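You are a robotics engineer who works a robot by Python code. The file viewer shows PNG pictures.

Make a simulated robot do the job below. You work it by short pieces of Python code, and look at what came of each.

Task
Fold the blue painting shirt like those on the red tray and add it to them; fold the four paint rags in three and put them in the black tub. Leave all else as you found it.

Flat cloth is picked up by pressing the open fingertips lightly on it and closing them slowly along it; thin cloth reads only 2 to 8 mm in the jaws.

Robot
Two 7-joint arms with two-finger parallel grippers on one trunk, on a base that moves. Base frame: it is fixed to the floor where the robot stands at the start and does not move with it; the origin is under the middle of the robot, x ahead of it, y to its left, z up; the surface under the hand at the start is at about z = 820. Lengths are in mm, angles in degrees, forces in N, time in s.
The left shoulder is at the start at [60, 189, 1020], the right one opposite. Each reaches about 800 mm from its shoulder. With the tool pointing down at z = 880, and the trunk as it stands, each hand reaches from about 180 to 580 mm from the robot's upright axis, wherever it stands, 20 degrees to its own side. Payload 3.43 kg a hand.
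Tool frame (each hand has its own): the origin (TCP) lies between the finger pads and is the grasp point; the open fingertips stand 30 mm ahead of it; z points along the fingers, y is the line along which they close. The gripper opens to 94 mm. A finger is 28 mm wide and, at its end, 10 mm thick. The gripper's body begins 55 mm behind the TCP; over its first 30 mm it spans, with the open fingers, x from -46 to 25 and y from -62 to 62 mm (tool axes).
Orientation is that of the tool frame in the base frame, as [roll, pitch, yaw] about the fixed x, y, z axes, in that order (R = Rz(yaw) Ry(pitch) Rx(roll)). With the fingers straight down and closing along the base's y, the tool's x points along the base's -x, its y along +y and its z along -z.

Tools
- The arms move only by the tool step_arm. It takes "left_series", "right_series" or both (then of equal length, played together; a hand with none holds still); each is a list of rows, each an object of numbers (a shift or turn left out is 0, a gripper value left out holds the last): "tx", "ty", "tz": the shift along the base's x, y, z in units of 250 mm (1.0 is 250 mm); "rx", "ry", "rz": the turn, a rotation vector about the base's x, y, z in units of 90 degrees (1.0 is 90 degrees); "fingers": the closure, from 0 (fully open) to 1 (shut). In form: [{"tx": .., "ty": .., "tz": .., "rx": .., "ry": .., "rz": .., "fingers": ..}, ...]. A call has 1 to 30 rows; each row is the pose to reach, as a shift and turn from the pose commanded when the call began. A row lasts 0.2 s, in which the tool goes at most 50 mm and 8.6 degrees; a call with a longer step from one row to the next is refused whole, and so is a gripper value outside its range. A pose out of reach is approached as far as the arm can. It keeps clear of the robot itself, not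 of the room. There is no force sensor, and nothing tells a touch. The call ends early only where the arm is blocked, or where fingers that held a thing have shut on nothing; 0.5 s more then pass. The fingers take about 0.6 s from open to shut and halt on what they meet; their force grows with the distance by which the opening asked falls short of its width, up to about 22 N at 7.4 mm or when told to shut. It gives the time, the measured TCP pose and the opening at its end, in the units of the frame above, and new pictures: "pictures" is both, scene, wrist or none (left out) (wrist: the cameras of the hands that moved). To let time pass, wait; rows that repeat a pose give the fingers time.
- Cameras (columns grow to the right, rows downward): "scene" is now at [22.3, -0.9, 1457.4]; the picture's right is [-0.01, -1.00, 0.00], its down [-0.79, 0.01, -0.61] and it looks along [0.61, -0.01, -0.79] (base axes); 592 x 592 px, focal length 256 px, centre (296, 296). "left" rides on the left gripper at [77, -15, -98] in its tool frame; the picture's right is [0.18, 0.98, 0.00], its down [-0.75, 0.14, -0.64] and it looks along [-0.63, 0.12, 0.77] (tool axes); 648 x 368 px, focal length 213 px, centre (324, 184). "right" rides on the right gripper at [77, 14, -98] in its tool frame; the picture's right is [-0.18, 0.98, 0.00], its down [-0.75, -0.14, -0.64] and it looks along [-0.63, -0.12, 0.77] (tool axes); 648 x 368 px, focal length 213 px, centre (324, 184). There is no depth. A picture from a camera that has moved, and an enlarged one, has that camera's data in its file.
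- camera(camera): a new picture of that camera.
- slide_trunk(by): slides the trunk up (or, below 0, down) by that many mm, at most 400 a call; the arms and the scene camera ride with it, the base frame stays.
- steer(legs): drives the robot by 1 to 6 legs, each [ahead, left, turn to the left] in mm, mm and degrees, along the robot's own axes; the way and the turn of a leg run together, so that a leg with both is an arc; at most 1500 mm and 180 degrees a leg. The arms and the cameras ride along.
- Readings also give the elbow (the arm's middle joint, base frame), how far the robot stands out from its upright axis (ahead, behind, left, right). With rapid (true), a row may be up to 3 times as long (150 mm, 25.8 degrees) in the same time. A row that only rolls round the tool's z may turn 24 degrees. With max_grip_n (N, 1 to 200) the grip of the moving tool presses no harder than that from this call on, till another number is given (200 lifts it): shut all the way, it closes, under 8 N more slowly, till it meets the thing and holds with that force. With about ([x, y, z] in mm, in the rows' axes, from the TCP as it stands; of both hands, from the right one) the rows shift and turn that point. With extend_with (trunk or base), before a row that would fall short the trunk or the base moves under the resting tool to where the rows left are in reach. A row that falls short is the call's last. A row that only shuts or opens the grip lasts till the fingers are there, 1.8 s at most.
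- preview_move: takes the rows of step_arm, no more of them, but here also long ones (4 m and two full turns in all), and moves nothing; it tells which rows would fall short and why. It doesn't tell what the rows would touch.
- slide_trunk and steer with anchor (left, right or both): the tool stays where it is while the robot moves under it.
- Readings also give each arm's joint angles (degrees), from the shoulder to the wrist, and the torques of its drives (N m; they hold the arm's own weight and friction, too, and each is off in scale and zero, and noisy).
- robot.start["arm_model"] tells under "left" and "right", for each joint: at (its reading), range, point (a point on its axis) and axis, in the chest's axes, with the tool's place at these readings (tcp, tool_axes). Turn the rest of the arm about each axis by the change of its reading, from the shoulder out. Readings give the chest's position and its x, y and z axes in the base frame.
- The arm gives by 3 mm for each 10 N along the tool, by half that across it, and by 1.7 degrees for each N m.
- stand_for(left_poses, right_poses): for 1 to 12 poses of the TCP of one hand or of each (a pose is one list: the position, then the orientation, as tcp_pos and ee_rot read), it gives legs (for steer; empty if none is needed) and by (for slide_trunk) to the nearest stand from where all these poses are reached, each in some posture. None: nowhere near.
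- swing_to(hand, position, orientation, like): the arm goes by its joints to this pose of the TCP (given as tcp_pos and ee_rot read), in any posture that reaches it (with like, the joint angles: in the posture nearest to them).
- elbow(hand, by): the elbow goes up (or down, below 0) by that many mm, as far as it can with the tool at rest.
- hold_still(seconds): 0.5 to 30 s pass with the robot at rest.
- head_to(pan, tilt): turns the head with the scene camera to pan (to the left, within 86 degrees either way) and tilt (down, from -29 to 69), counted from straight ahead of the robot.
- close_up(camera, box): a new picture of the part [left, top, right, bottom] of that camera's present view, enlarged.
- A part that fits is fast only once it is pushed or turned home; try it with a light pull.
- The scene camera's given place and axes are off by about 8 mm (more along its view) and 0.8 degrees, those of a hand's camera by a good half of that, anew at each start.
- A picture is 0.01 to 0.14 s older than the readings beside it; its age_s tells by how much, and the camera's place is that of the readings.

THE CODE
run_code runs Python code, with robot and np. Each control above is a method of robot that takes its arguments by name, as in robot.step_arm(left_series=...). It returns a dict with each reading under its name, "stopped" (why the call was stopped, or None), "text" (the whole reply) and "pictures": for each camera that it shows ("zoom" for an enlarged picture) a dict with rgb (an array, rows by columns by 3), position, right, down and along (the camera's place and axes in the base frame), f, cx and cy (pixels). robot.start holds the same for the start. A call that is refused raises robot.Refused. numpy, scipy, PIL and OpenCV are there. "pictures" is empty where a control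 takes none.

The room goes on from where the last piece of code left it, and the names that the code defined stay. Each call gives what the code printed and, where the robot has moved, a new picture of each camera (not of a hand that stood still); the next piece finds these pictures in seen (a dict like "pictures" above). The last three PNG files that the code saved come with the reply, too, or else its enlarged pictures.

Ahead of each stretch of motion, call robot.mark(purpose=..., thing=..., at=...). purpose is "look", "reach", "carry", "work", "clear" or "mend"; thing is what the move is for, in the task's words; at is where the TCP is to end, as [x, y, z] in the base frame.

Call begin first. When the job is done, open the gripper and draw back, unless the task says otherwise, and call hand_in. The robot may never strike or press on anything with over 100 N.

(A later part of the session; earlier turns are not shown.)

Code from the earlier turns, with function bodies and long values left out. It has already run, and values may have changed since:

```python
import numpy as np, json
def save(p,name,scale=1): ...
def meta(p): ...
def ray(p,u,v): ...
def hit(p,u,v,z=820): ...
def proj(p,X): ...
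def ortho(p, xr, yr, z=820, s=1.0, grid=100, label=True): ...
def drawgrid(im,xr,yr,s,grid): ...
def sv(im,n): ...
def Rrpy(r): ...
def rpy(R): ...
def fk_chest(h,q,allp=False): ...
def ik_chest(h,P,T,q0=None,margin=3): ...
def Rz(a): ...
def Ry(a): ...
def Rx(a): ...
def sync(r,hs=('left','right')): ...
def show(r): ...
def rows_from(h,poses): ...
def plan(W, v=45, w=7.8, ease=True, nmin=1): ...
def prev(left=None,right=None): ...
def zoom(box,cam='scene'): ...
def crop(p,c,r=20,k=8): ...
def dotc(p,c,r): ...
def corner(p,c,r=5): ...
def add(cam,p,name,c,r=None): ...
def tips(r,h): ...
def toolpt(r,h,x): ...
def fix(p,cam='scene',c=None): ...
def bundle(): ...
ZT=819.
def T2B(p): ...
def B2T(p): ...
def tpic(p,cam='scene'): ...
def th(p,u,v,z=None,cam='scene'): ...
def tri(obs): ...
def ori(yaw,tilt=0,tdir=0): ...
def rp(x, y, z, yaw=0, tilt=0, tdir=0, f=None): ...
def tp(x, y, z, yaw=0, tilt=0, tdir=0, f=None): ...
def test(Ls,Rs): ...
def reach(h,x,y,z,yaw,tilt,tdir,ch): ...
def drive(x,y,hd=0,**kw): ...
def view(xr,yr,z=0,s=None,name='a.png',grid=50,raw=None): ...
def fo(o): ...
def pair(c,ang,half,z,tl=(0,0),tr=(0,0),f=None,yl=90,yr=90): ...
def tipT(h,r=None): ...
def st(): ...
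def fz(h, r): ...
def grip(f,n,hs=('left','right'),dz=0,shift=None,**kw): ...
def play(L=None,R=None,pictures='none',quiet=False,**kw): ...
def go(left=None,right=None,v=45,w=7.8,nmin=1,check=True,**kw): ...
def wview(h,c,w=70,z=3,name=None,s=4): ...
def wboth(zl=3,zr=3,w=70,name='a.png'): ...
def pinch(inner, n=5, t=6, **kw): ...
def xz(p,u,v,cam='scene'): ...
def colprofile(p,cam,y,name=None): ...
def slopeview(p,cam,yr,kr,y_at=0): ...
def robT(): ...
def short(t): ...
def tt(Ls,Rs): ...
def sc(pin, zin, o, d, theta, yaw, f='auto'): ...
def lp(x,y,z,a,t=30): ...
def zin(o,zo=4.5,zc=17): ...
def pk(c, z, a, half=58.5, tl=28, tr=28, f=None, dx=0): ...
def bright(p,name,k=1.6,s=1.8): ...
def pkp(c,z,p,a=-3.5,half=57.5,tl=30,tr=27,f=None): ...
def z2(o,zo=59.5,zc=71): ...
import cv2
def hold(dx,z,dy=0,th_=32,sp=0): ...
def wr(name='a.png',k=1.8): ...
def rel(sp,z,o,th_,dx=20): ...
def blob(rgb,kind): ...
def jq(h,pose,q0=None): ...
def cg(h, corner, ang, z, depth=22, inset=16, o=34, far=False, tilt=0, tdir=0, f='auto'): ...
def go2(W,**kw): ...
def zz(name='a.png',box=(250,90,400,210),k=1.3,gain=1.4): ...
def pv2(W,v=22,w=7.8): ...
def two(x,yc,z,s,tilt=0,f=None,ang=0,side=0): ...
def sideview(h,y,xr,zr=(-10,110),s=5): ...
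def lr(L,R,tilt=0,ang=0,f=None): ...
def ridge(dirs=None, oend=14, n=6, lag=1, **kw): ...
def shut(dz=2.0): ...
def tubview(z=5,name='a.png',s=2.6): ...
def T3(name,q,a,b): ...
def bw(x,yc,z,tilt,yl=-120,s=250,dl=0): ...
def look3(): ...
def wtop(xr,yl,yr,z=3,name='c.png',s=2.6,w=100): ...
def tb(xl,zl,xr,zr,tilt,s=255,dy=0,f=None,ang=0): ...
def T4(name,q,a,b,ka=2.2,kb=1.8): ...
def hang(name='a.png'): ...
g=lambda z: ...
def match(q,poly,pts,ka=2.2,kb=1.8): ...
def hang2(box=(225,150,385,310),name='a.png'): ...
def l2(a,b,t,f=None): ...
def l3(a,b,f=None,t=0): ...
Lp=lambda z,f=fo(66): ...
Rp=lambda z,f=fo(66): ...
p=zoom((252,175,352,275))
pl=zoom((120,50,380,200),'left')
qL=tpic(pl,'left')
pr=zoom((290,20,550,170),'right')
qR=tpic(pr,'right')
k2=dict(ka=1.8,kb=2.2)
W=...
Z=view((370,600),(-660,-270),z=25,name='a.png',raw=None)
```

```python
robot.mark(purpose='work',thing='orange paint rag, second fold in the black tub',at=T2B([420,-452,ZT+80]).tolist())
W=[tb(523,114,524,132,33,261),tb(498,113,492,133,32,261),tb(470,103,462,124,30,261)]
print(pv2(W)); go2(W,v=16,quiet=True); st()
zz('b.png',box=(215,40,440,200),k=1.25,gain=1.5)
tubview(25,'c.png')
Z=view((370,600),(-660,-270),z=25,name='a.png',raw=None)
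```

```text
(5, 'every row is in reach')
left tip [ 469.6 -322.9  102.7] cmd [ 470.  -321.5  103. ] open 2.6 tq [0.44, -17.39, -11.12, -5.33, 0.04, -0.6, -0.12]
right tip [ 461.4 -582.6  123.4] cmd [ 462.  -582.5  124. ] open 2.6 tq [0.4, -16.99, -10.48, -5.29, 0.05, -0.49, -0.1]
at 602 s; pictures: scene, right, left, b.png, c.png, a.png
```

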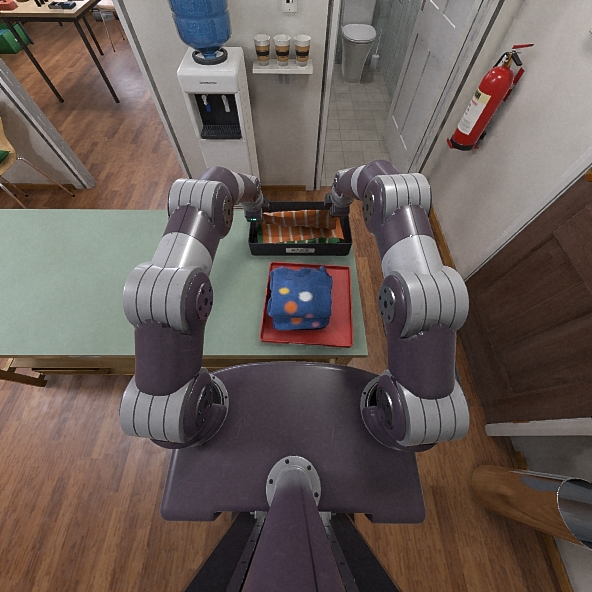

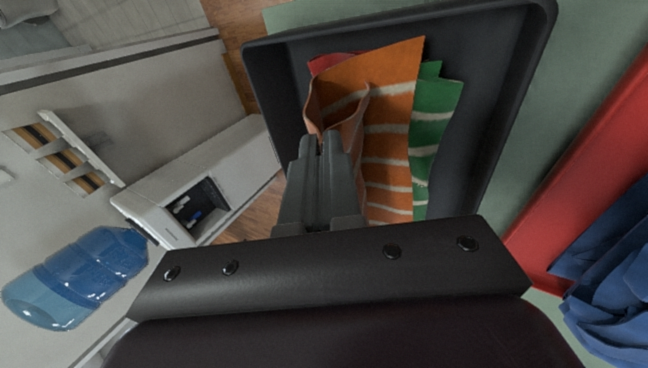

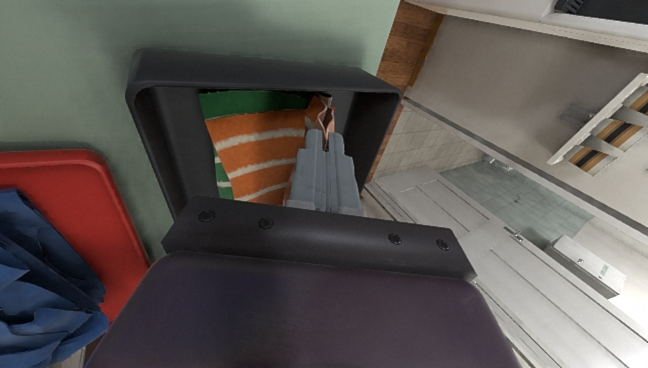

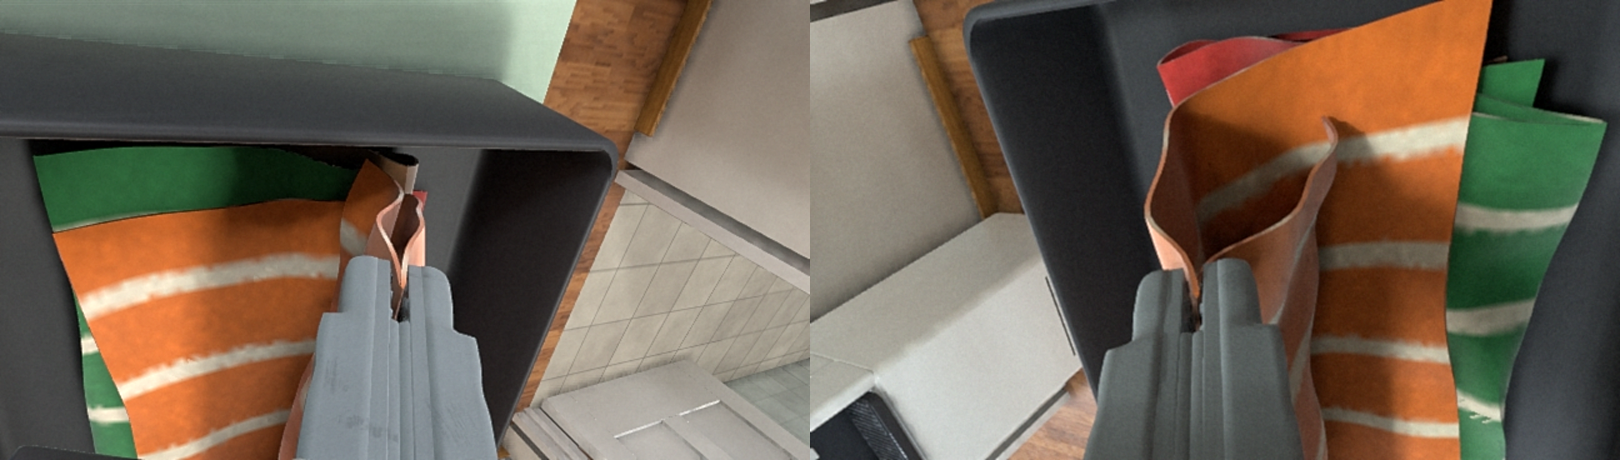

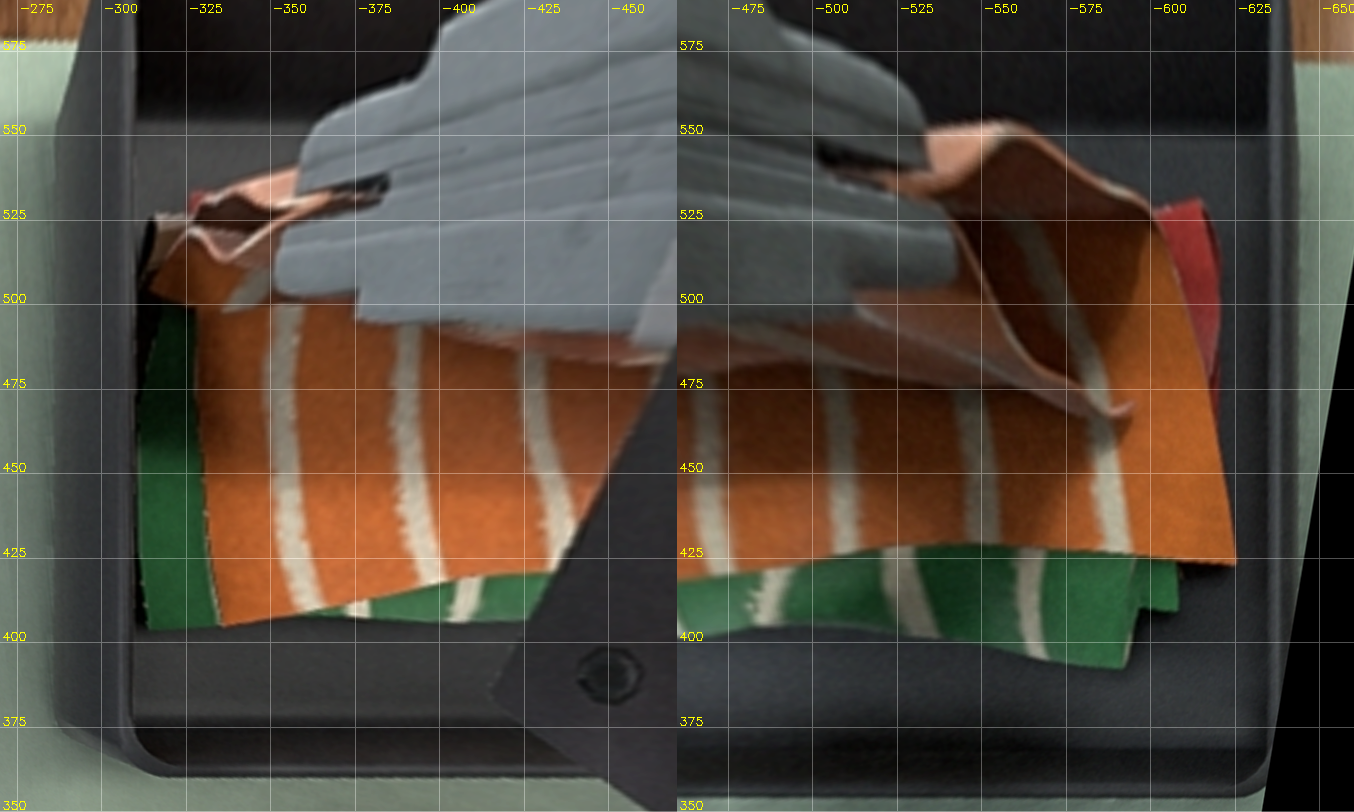

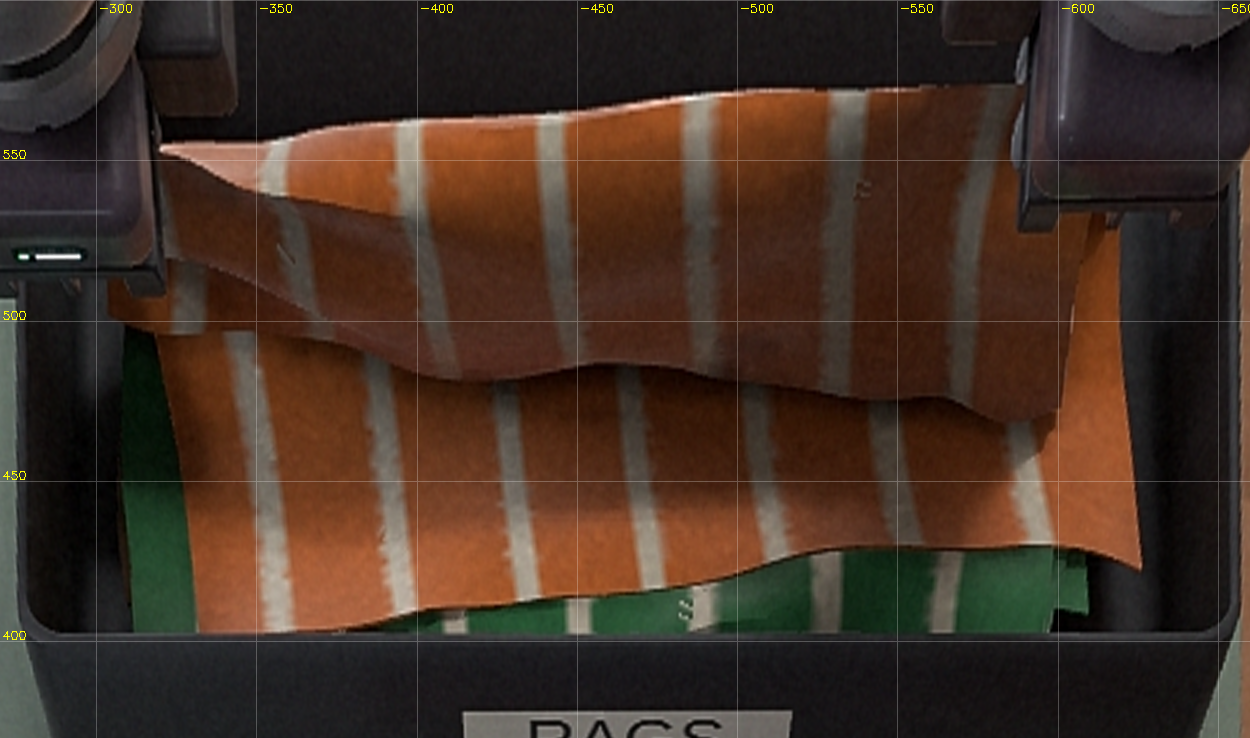

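```python
robot.mark(purpose='mend',thing='orange paint rag, inner flap',at=T2B([475,-452,ZT+130]).tolist())
W=[tb(484,110,486,131,33,261),tb(500,110,512,125,35,261),tb(494,106,503,112,35,261),tb(472,97,478,102,33,261)]
print(pv2(W)); go2(W,v=14,quiet=True); st()
zz('b.png',box=(230,50,420,190),k=1.25,gain=1.5)
Z=view((370,600),(-660,-270),z=25,name='a.png',raw=None)
```

```text
(6, 'every row is in reach')
left tip [ 472.1 -322.4   96.6] cmd [ 472.  -321.5   97. ] open 2.6 tq [0.4, -17.32, -11.08, -5.21, -0.02, -0.65, -0.12]
right tip [ 478.  -582.9  101.5] cmd [ 478.  -582.5  102. ] open 2.6 tq [0.01, -18.1, -10.1, -4.95, -0.04, -0.69, -0.05]
at 604 s; pictures: scene, right, left, b.png, a.png
```

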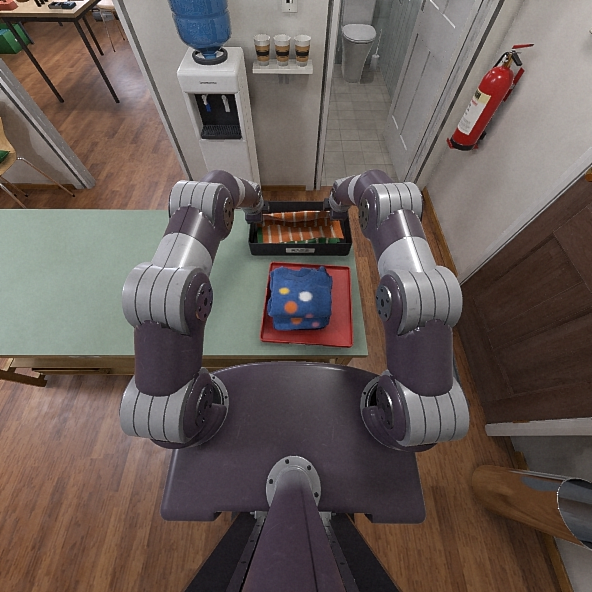

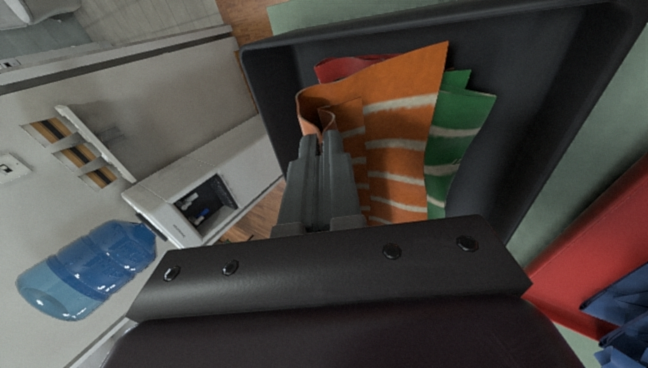

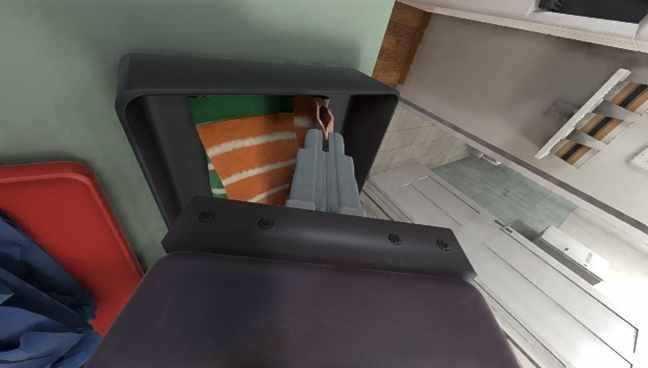

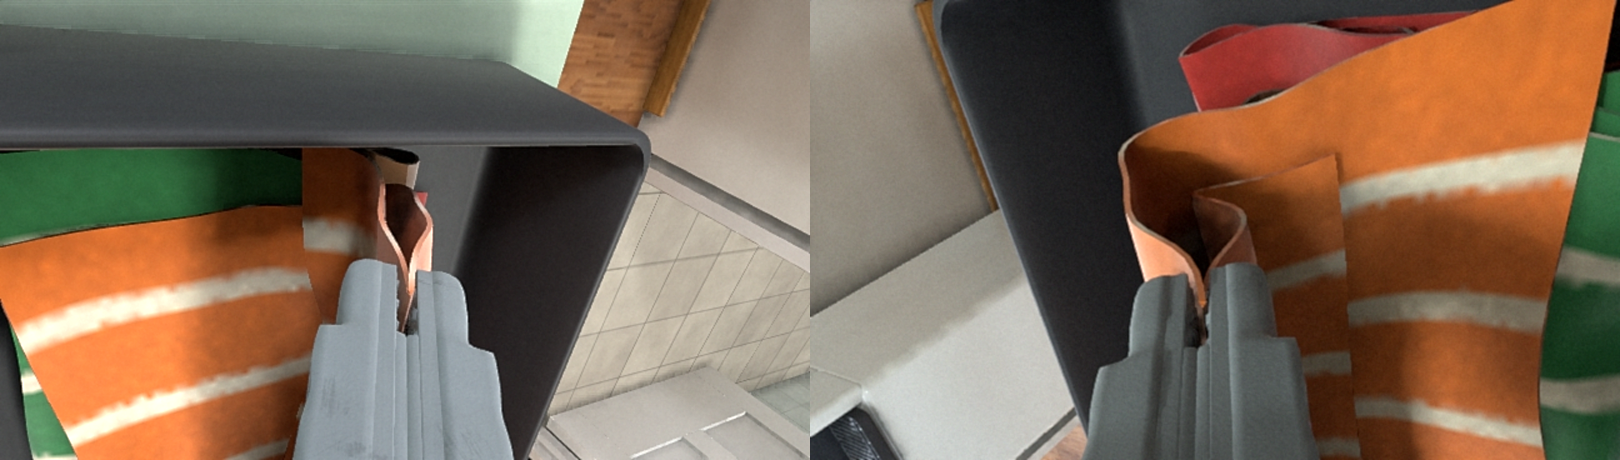

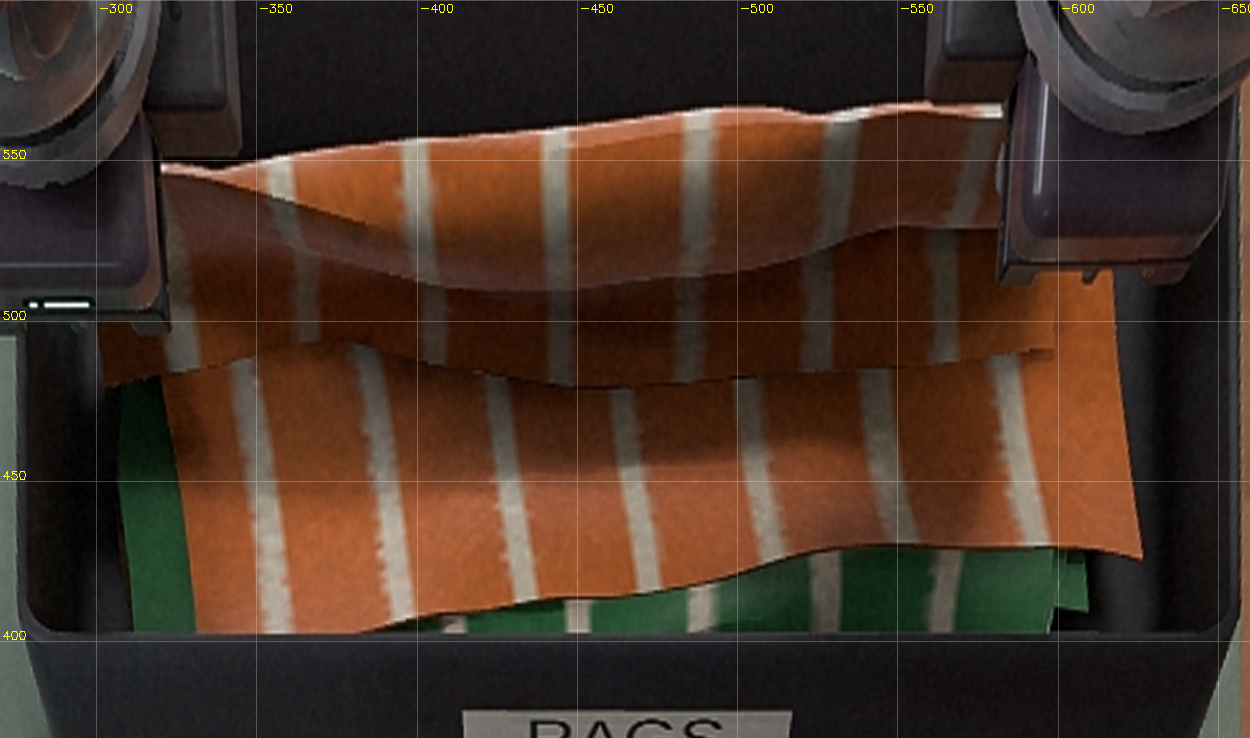

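```python
robot.mark(purpose='work',thing='orange paint rag, second fold in the black tub',at=T2B([415,-452,ZT+75]).tolist())
W=[tb(458,102,460,117,33,261),tb(446,96,444,109,32,261),tb(432,78,429,90,30,261)]
print(pv2(W)); go2(W,v=12,quiet=True); st()
zz('b.png',box=(225,55,415,195),k=1.25,gain=1.6)
Z=view((370,600),(-660,-270),z=25,name='a.png',raw=None)
```

```text
(4, 'every row is in reach')
left tip [ 431.8 -323.    77.7] cmd [ 432.  -321.5   78. ] open 2.6 tq [0.36, -16.59, -10.52, -4.52, 0.03, -0.54, -0.12]
right tip [ 429.  -583.2   89.3] cmd [ 429.  -582.5   90. ] open 2.6 tq [0.09, -16.53, -9.77, -4.65, -0.03, -0.59, -0.05]
at 606 s; pictures: scene, right, left, b.png, a.png
```

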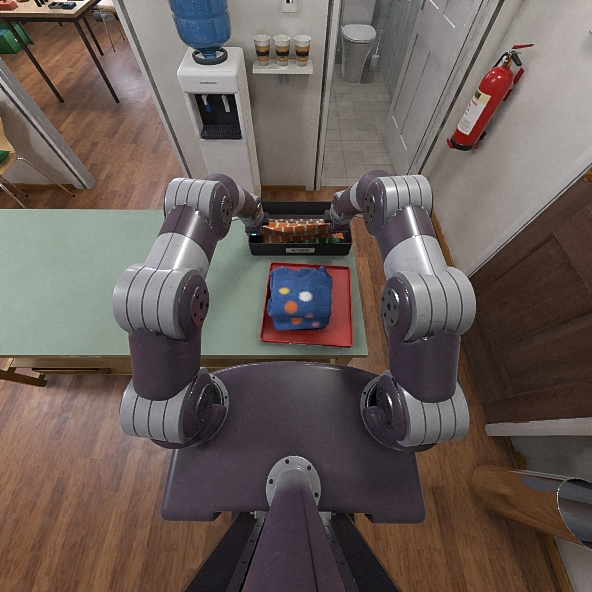

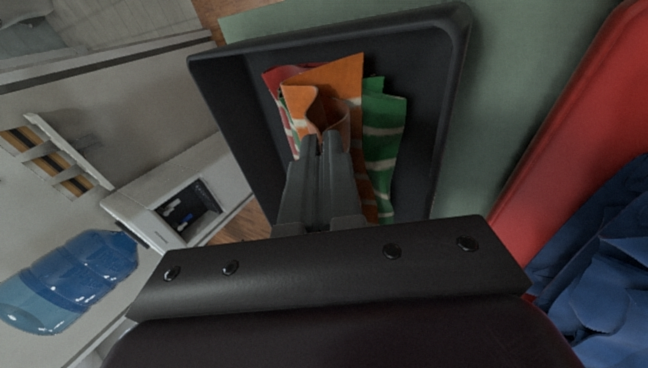

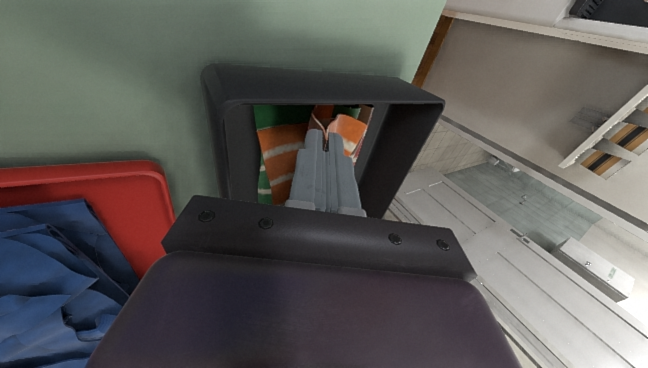

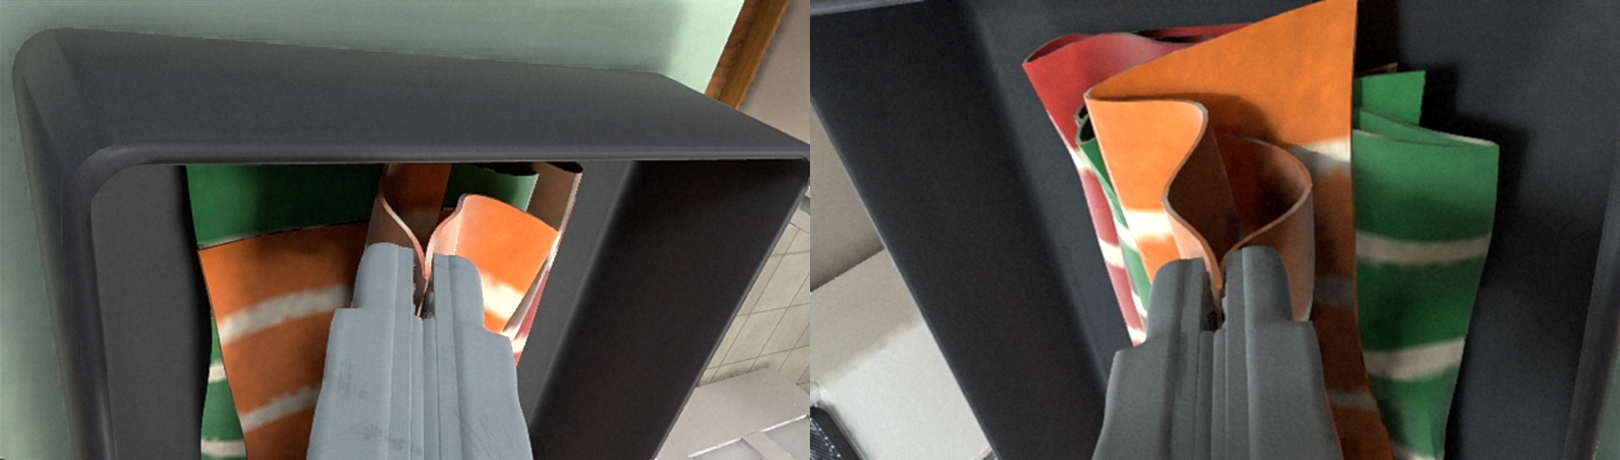

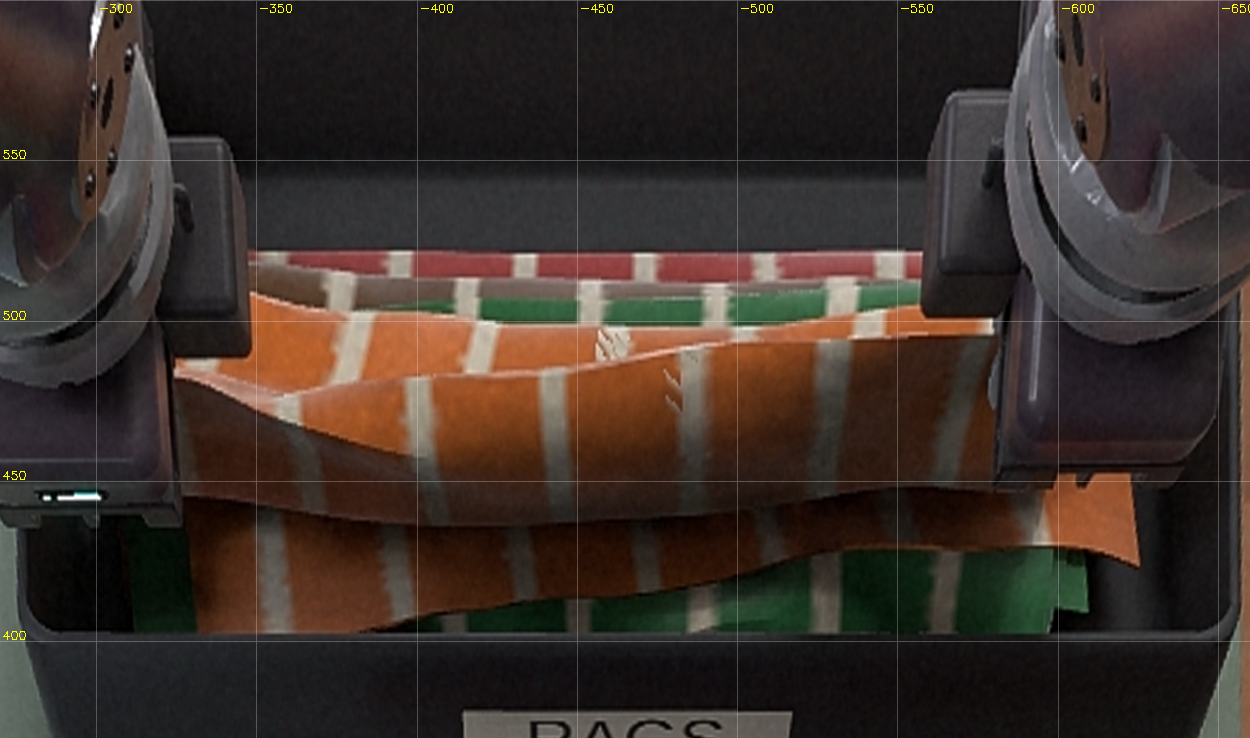

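```python
W=[tb(439,60,441,70,32,261),tb(440,44,443,53,32,261),tb(421,40,419,49,26,261)]
print(pv2(W)); go2(W,v=11,quiet=True); st()
zz('b.png',box=(215,55,425,195),k=1.25,gain=1.6)
Z=view((370,600),(-660,-270),z=32,name='a.png',raw=None)
tubview(32,'c.png')
```

```text
(4, 'every row is in reach')
left tip [ 420.9 -322.2   39.4] cmd [ 421.  -321.5   40. ] open 2.6 tq [0.38, -17.21, -9.99, -4.49, -0.07, -0.58, -0.04]
right tip [ 419.6 -583.    48.3] cmd [ 419.  -582.5   49. ] open 2.6 tq [0.21, -17.08, -9.56, -4.39, 0.03, -0.48, -0.05]
at 608 s; pictures: scene, right, left, b.png, a.png, c.png
```

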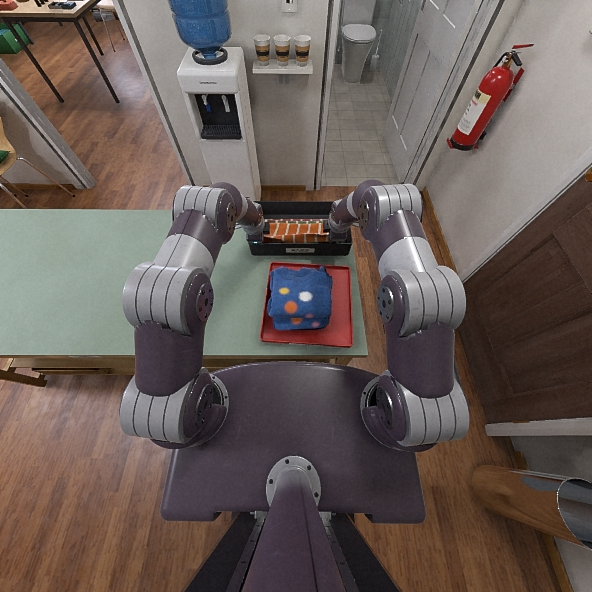

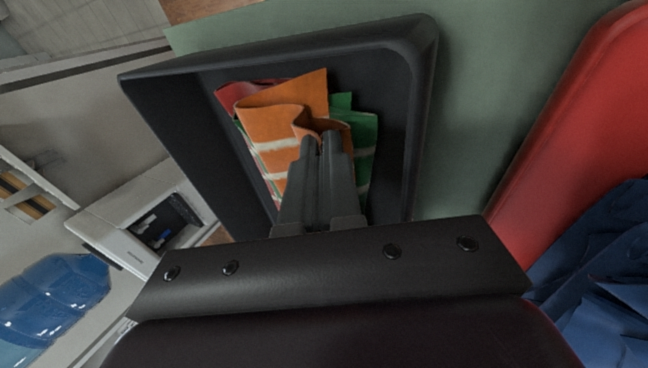

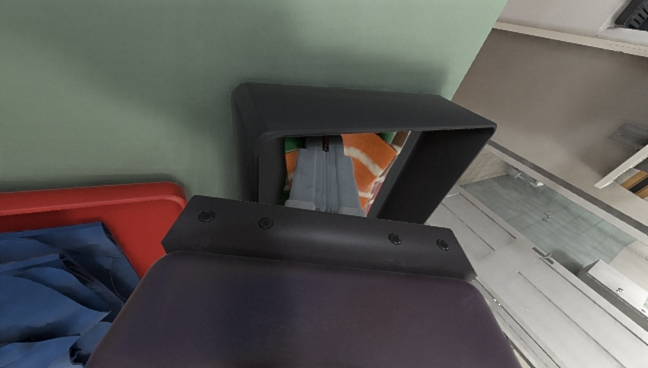

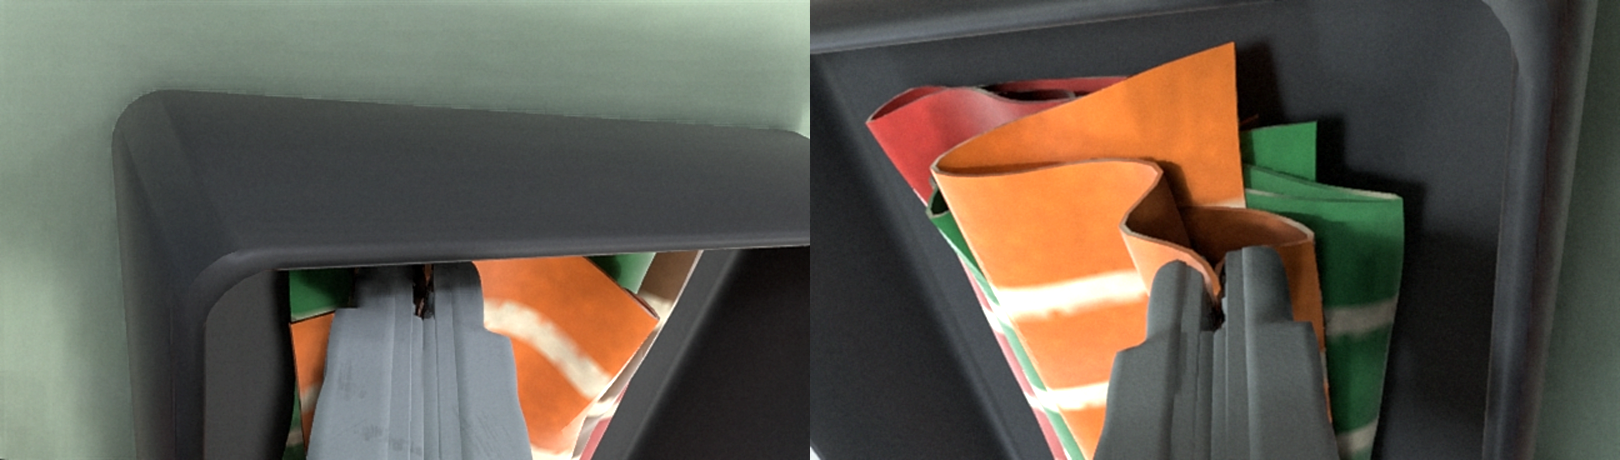

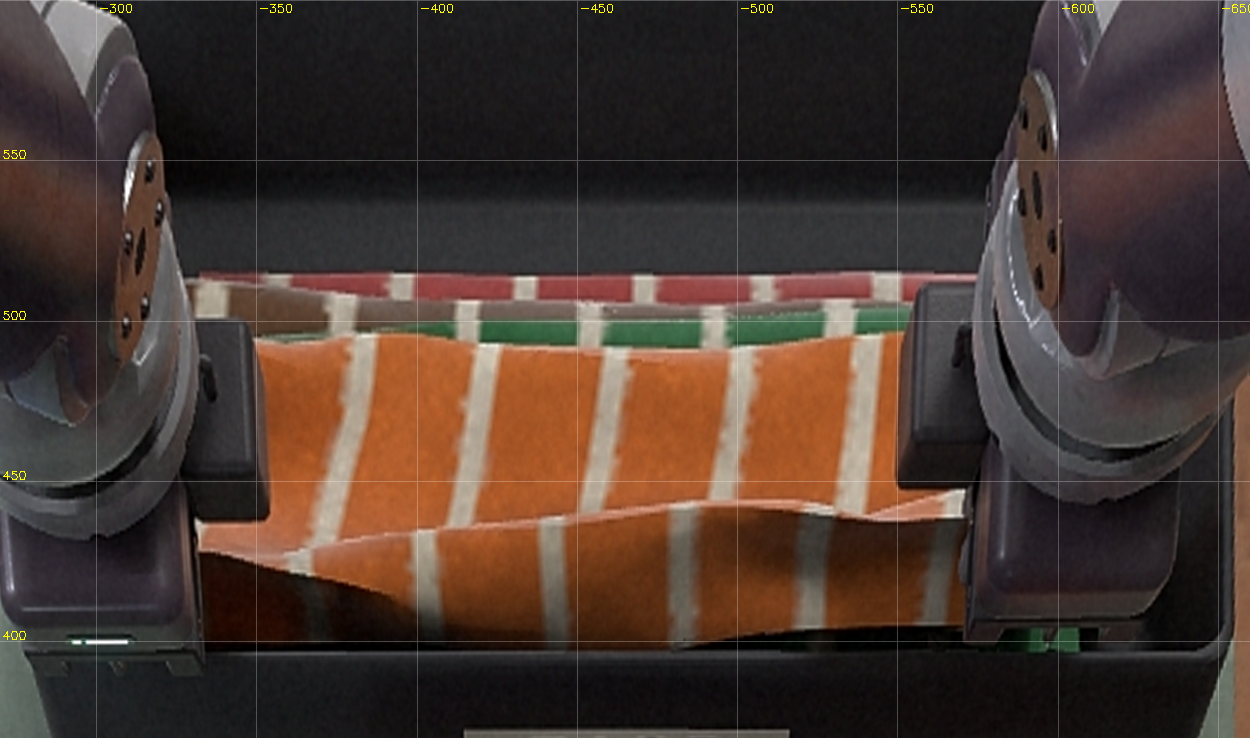

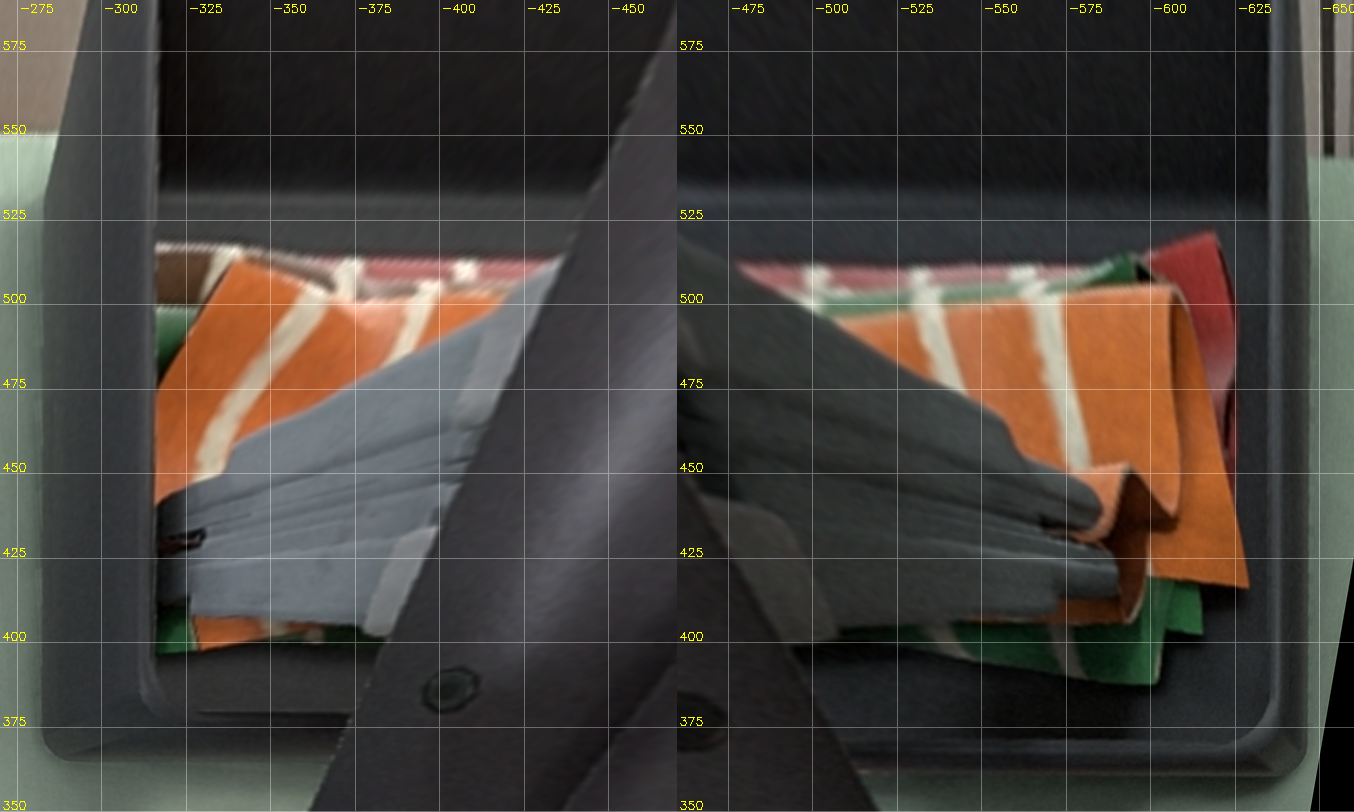

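```python
W=[lr((419,-322,39),(401,-582,48),14,0)]
print(pv2(W)); go2(W,v=10,quiet=True); st()
save(zoom((225,65,405,185),'right'),'c.png',2)
robot.mark(purpose='clear',thing='orange paint rag',at=T2B([425,-452,ZT+180]).tolist())
W=[lr((416,-322,39),(401,-582,50),13,0,fo(13)),lr((406,-322,48),(399,-582,66),13,0,fo(13)),lr((406,-322,90),(401,-582,95),14,0,fo(18)),lr((425,-321,150),(425,-583,150),20,0,fo(30))]
print(pv2(W)); go2(W,v=20,quiet=True); st()
zz('b.png',box=(200,40,440,200),k=1.25,gain=1.4)
tubview(35,'a.png')
```

```text
(3, 'every row is in reach')
left tip [ 419.  -323.    38.7] cmd [ 419. -322.   39.] open 2.6 tq [0.36, -18.49, -10.26, -4.44, -0.03, -0.39, -0.08]
right tip [ 401.4 -582.5   47.6] cmd [ 401. -582.   48.] open 2.6 tq [0.36, -17.72, -9.45, -4.2, 0.01, -0.28, -0.06]
(7, 'every row is in reach')
left tip [ 425.6 -322.   149.8] cmd [ 425. -321.  150.] open 28.7 tq [0.28, -17.45, -10.4, -4.77, -0.03, -0.53, -0.08]
right tip [ 425.9 -584.6  149.8] cmd [ 425. -583.  150.] open 28.7 tq [0.35, -17.22, -9.76, -4.81, -0.04, -0.47, -0.04]
at 612 s; pictures: scene, right, left, c.png, b.png, a.png
```

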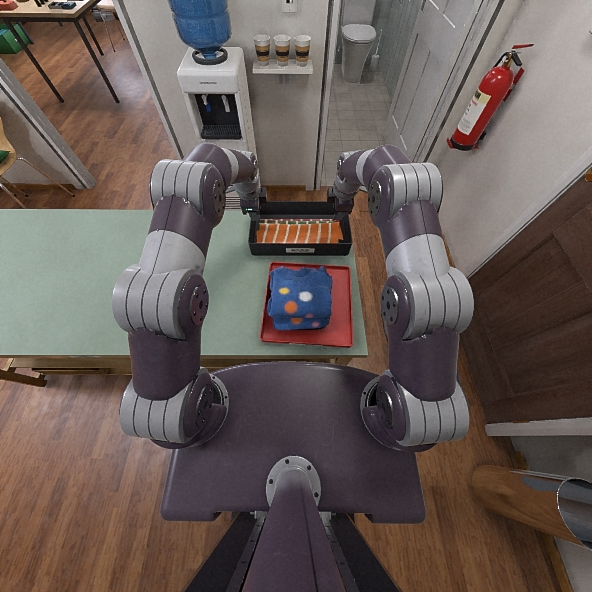

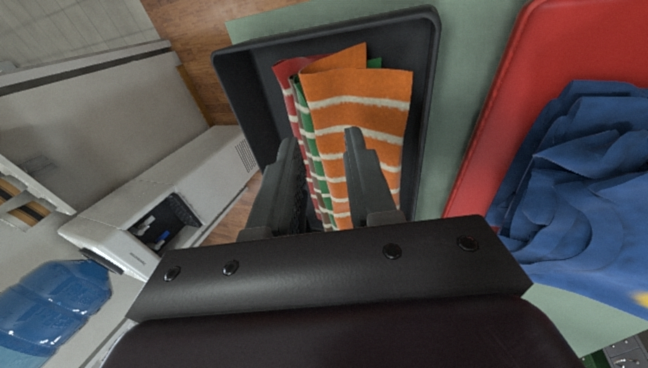

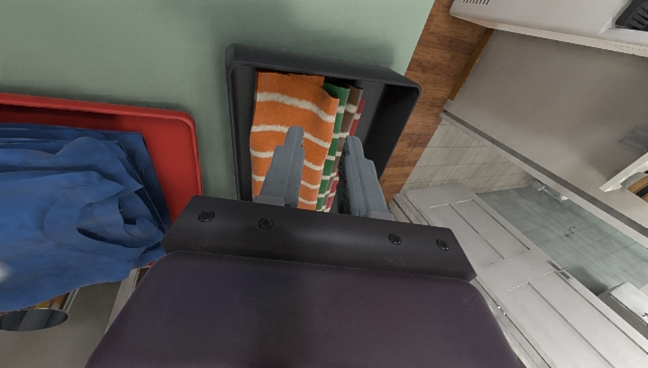

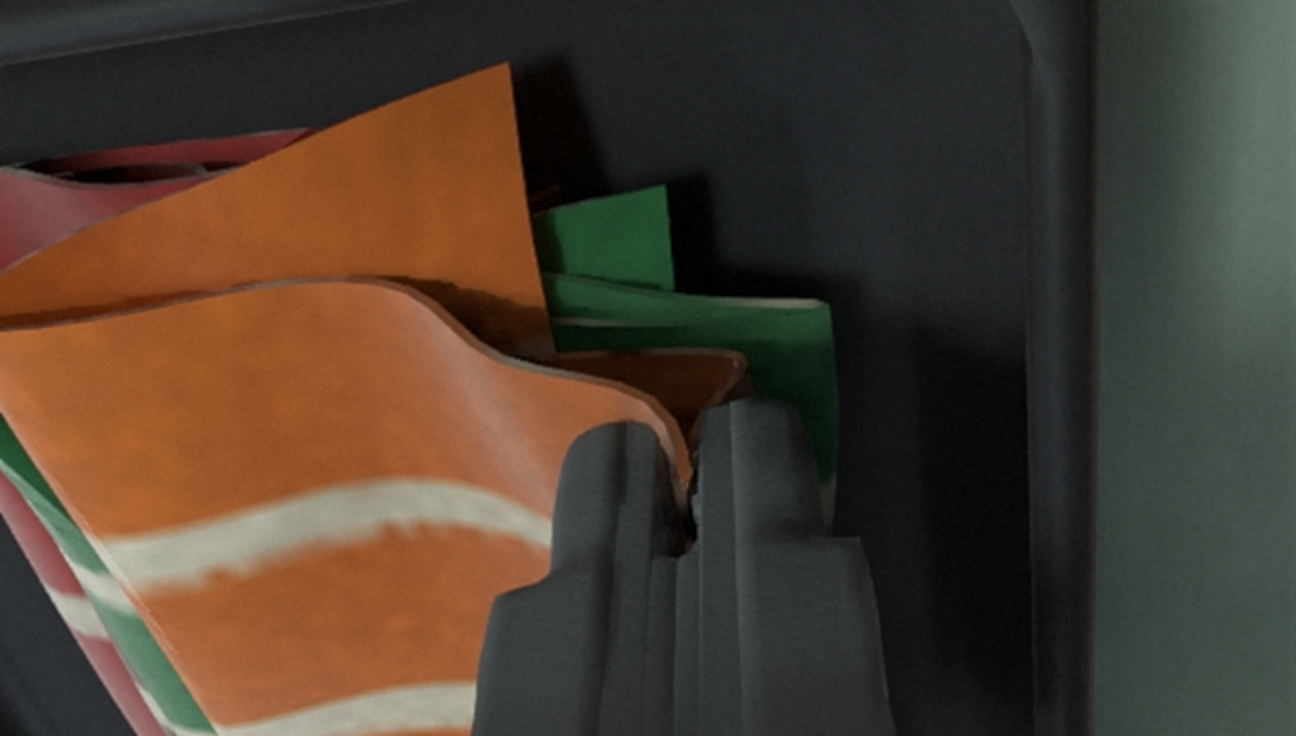

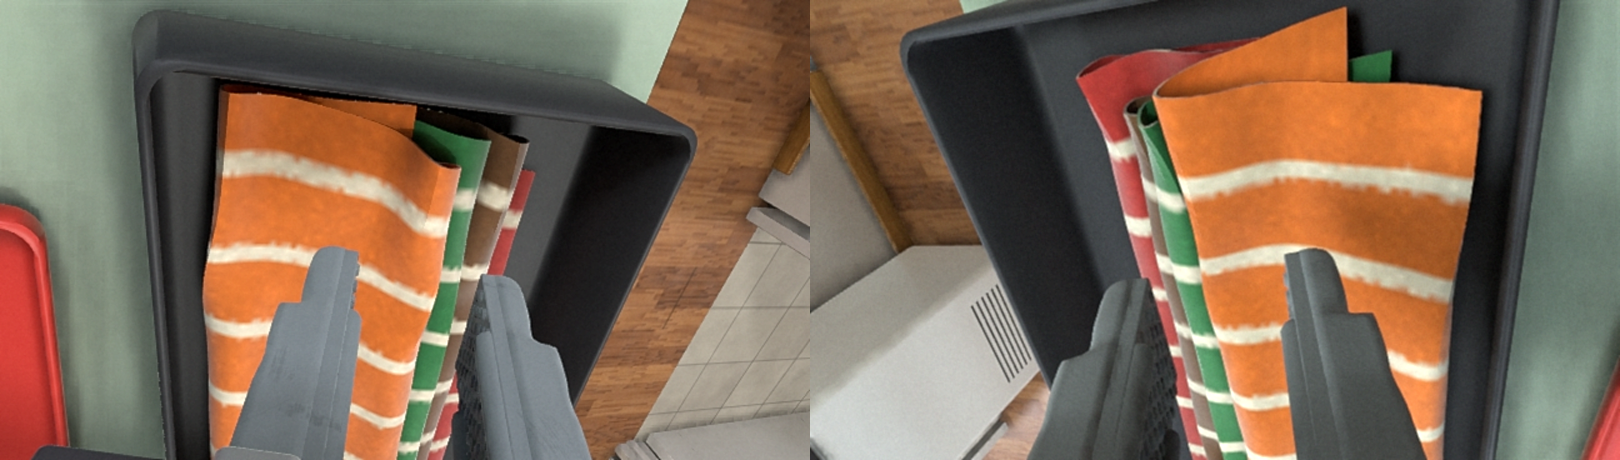

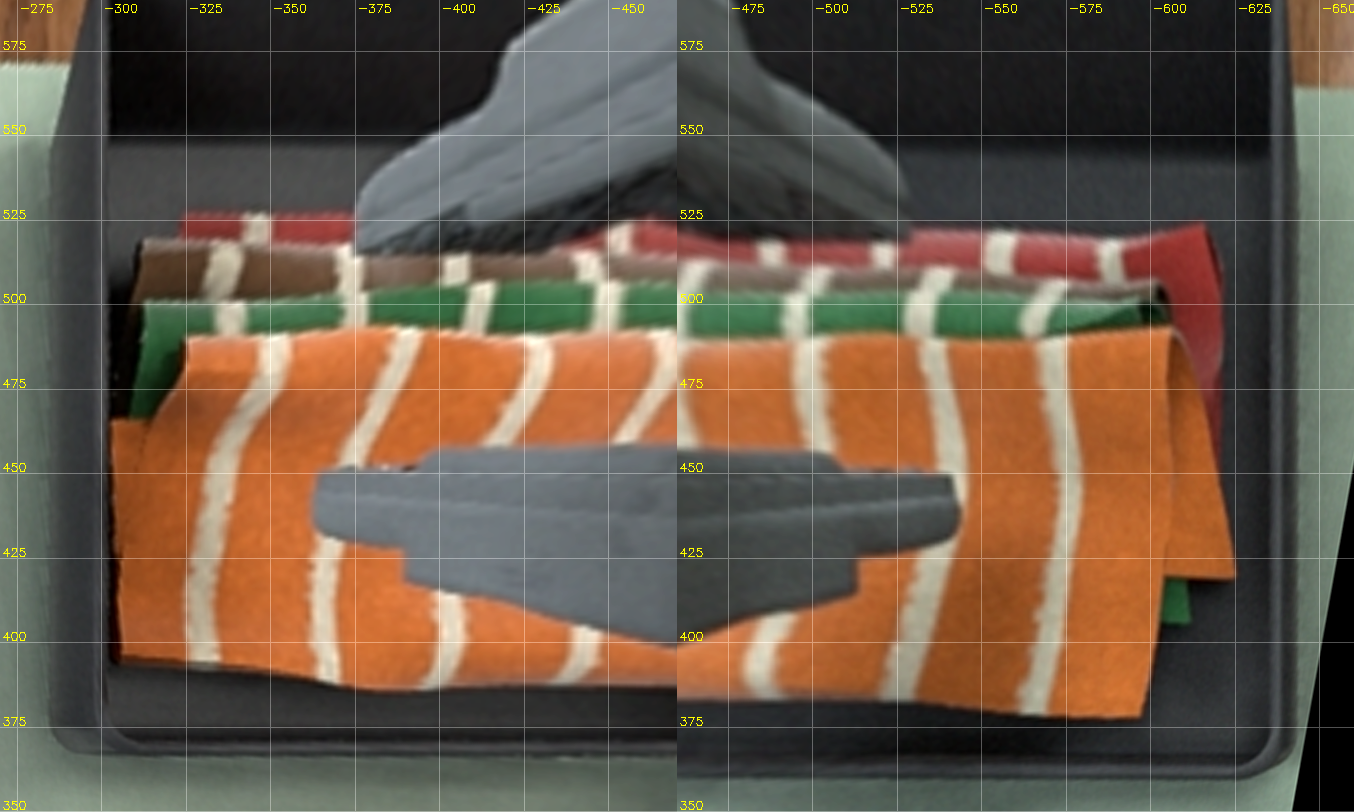

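```python
pl=zoom((240,55,380,135),'left'); qL=tpic(pl,'left'); sv(np.clip(cv2.resize(pl['rgb'],None,fx=2.2,fy=2.2,interpolation=cv2.INTER_CUBIC)*1.7,0,255).astype(np.uint8),'a.png')
pr=zoom((265,35,425,125),'right'); qR=tpic(pr,'right'); sv(np.clip(cv2.resize(pr['rgb'],None,fx=2.2,fy=2.2,interpolation=cv2.INTER_CUBIC)*1.7,0,255).astype(np.uint8),'b.png')
p=zoom((246,175,356,285)); qZ=tpic(p); sv(np.clip(cv2.resize(p['rgb'],None,fx=2.2,fy=2.2,interpolation=cv2.INTER_CUBIC)*1.5,0,255).astype(np.uint8),'c.png')
```

```text
at 612 s; pictures: a.png, b.png, c.png
```

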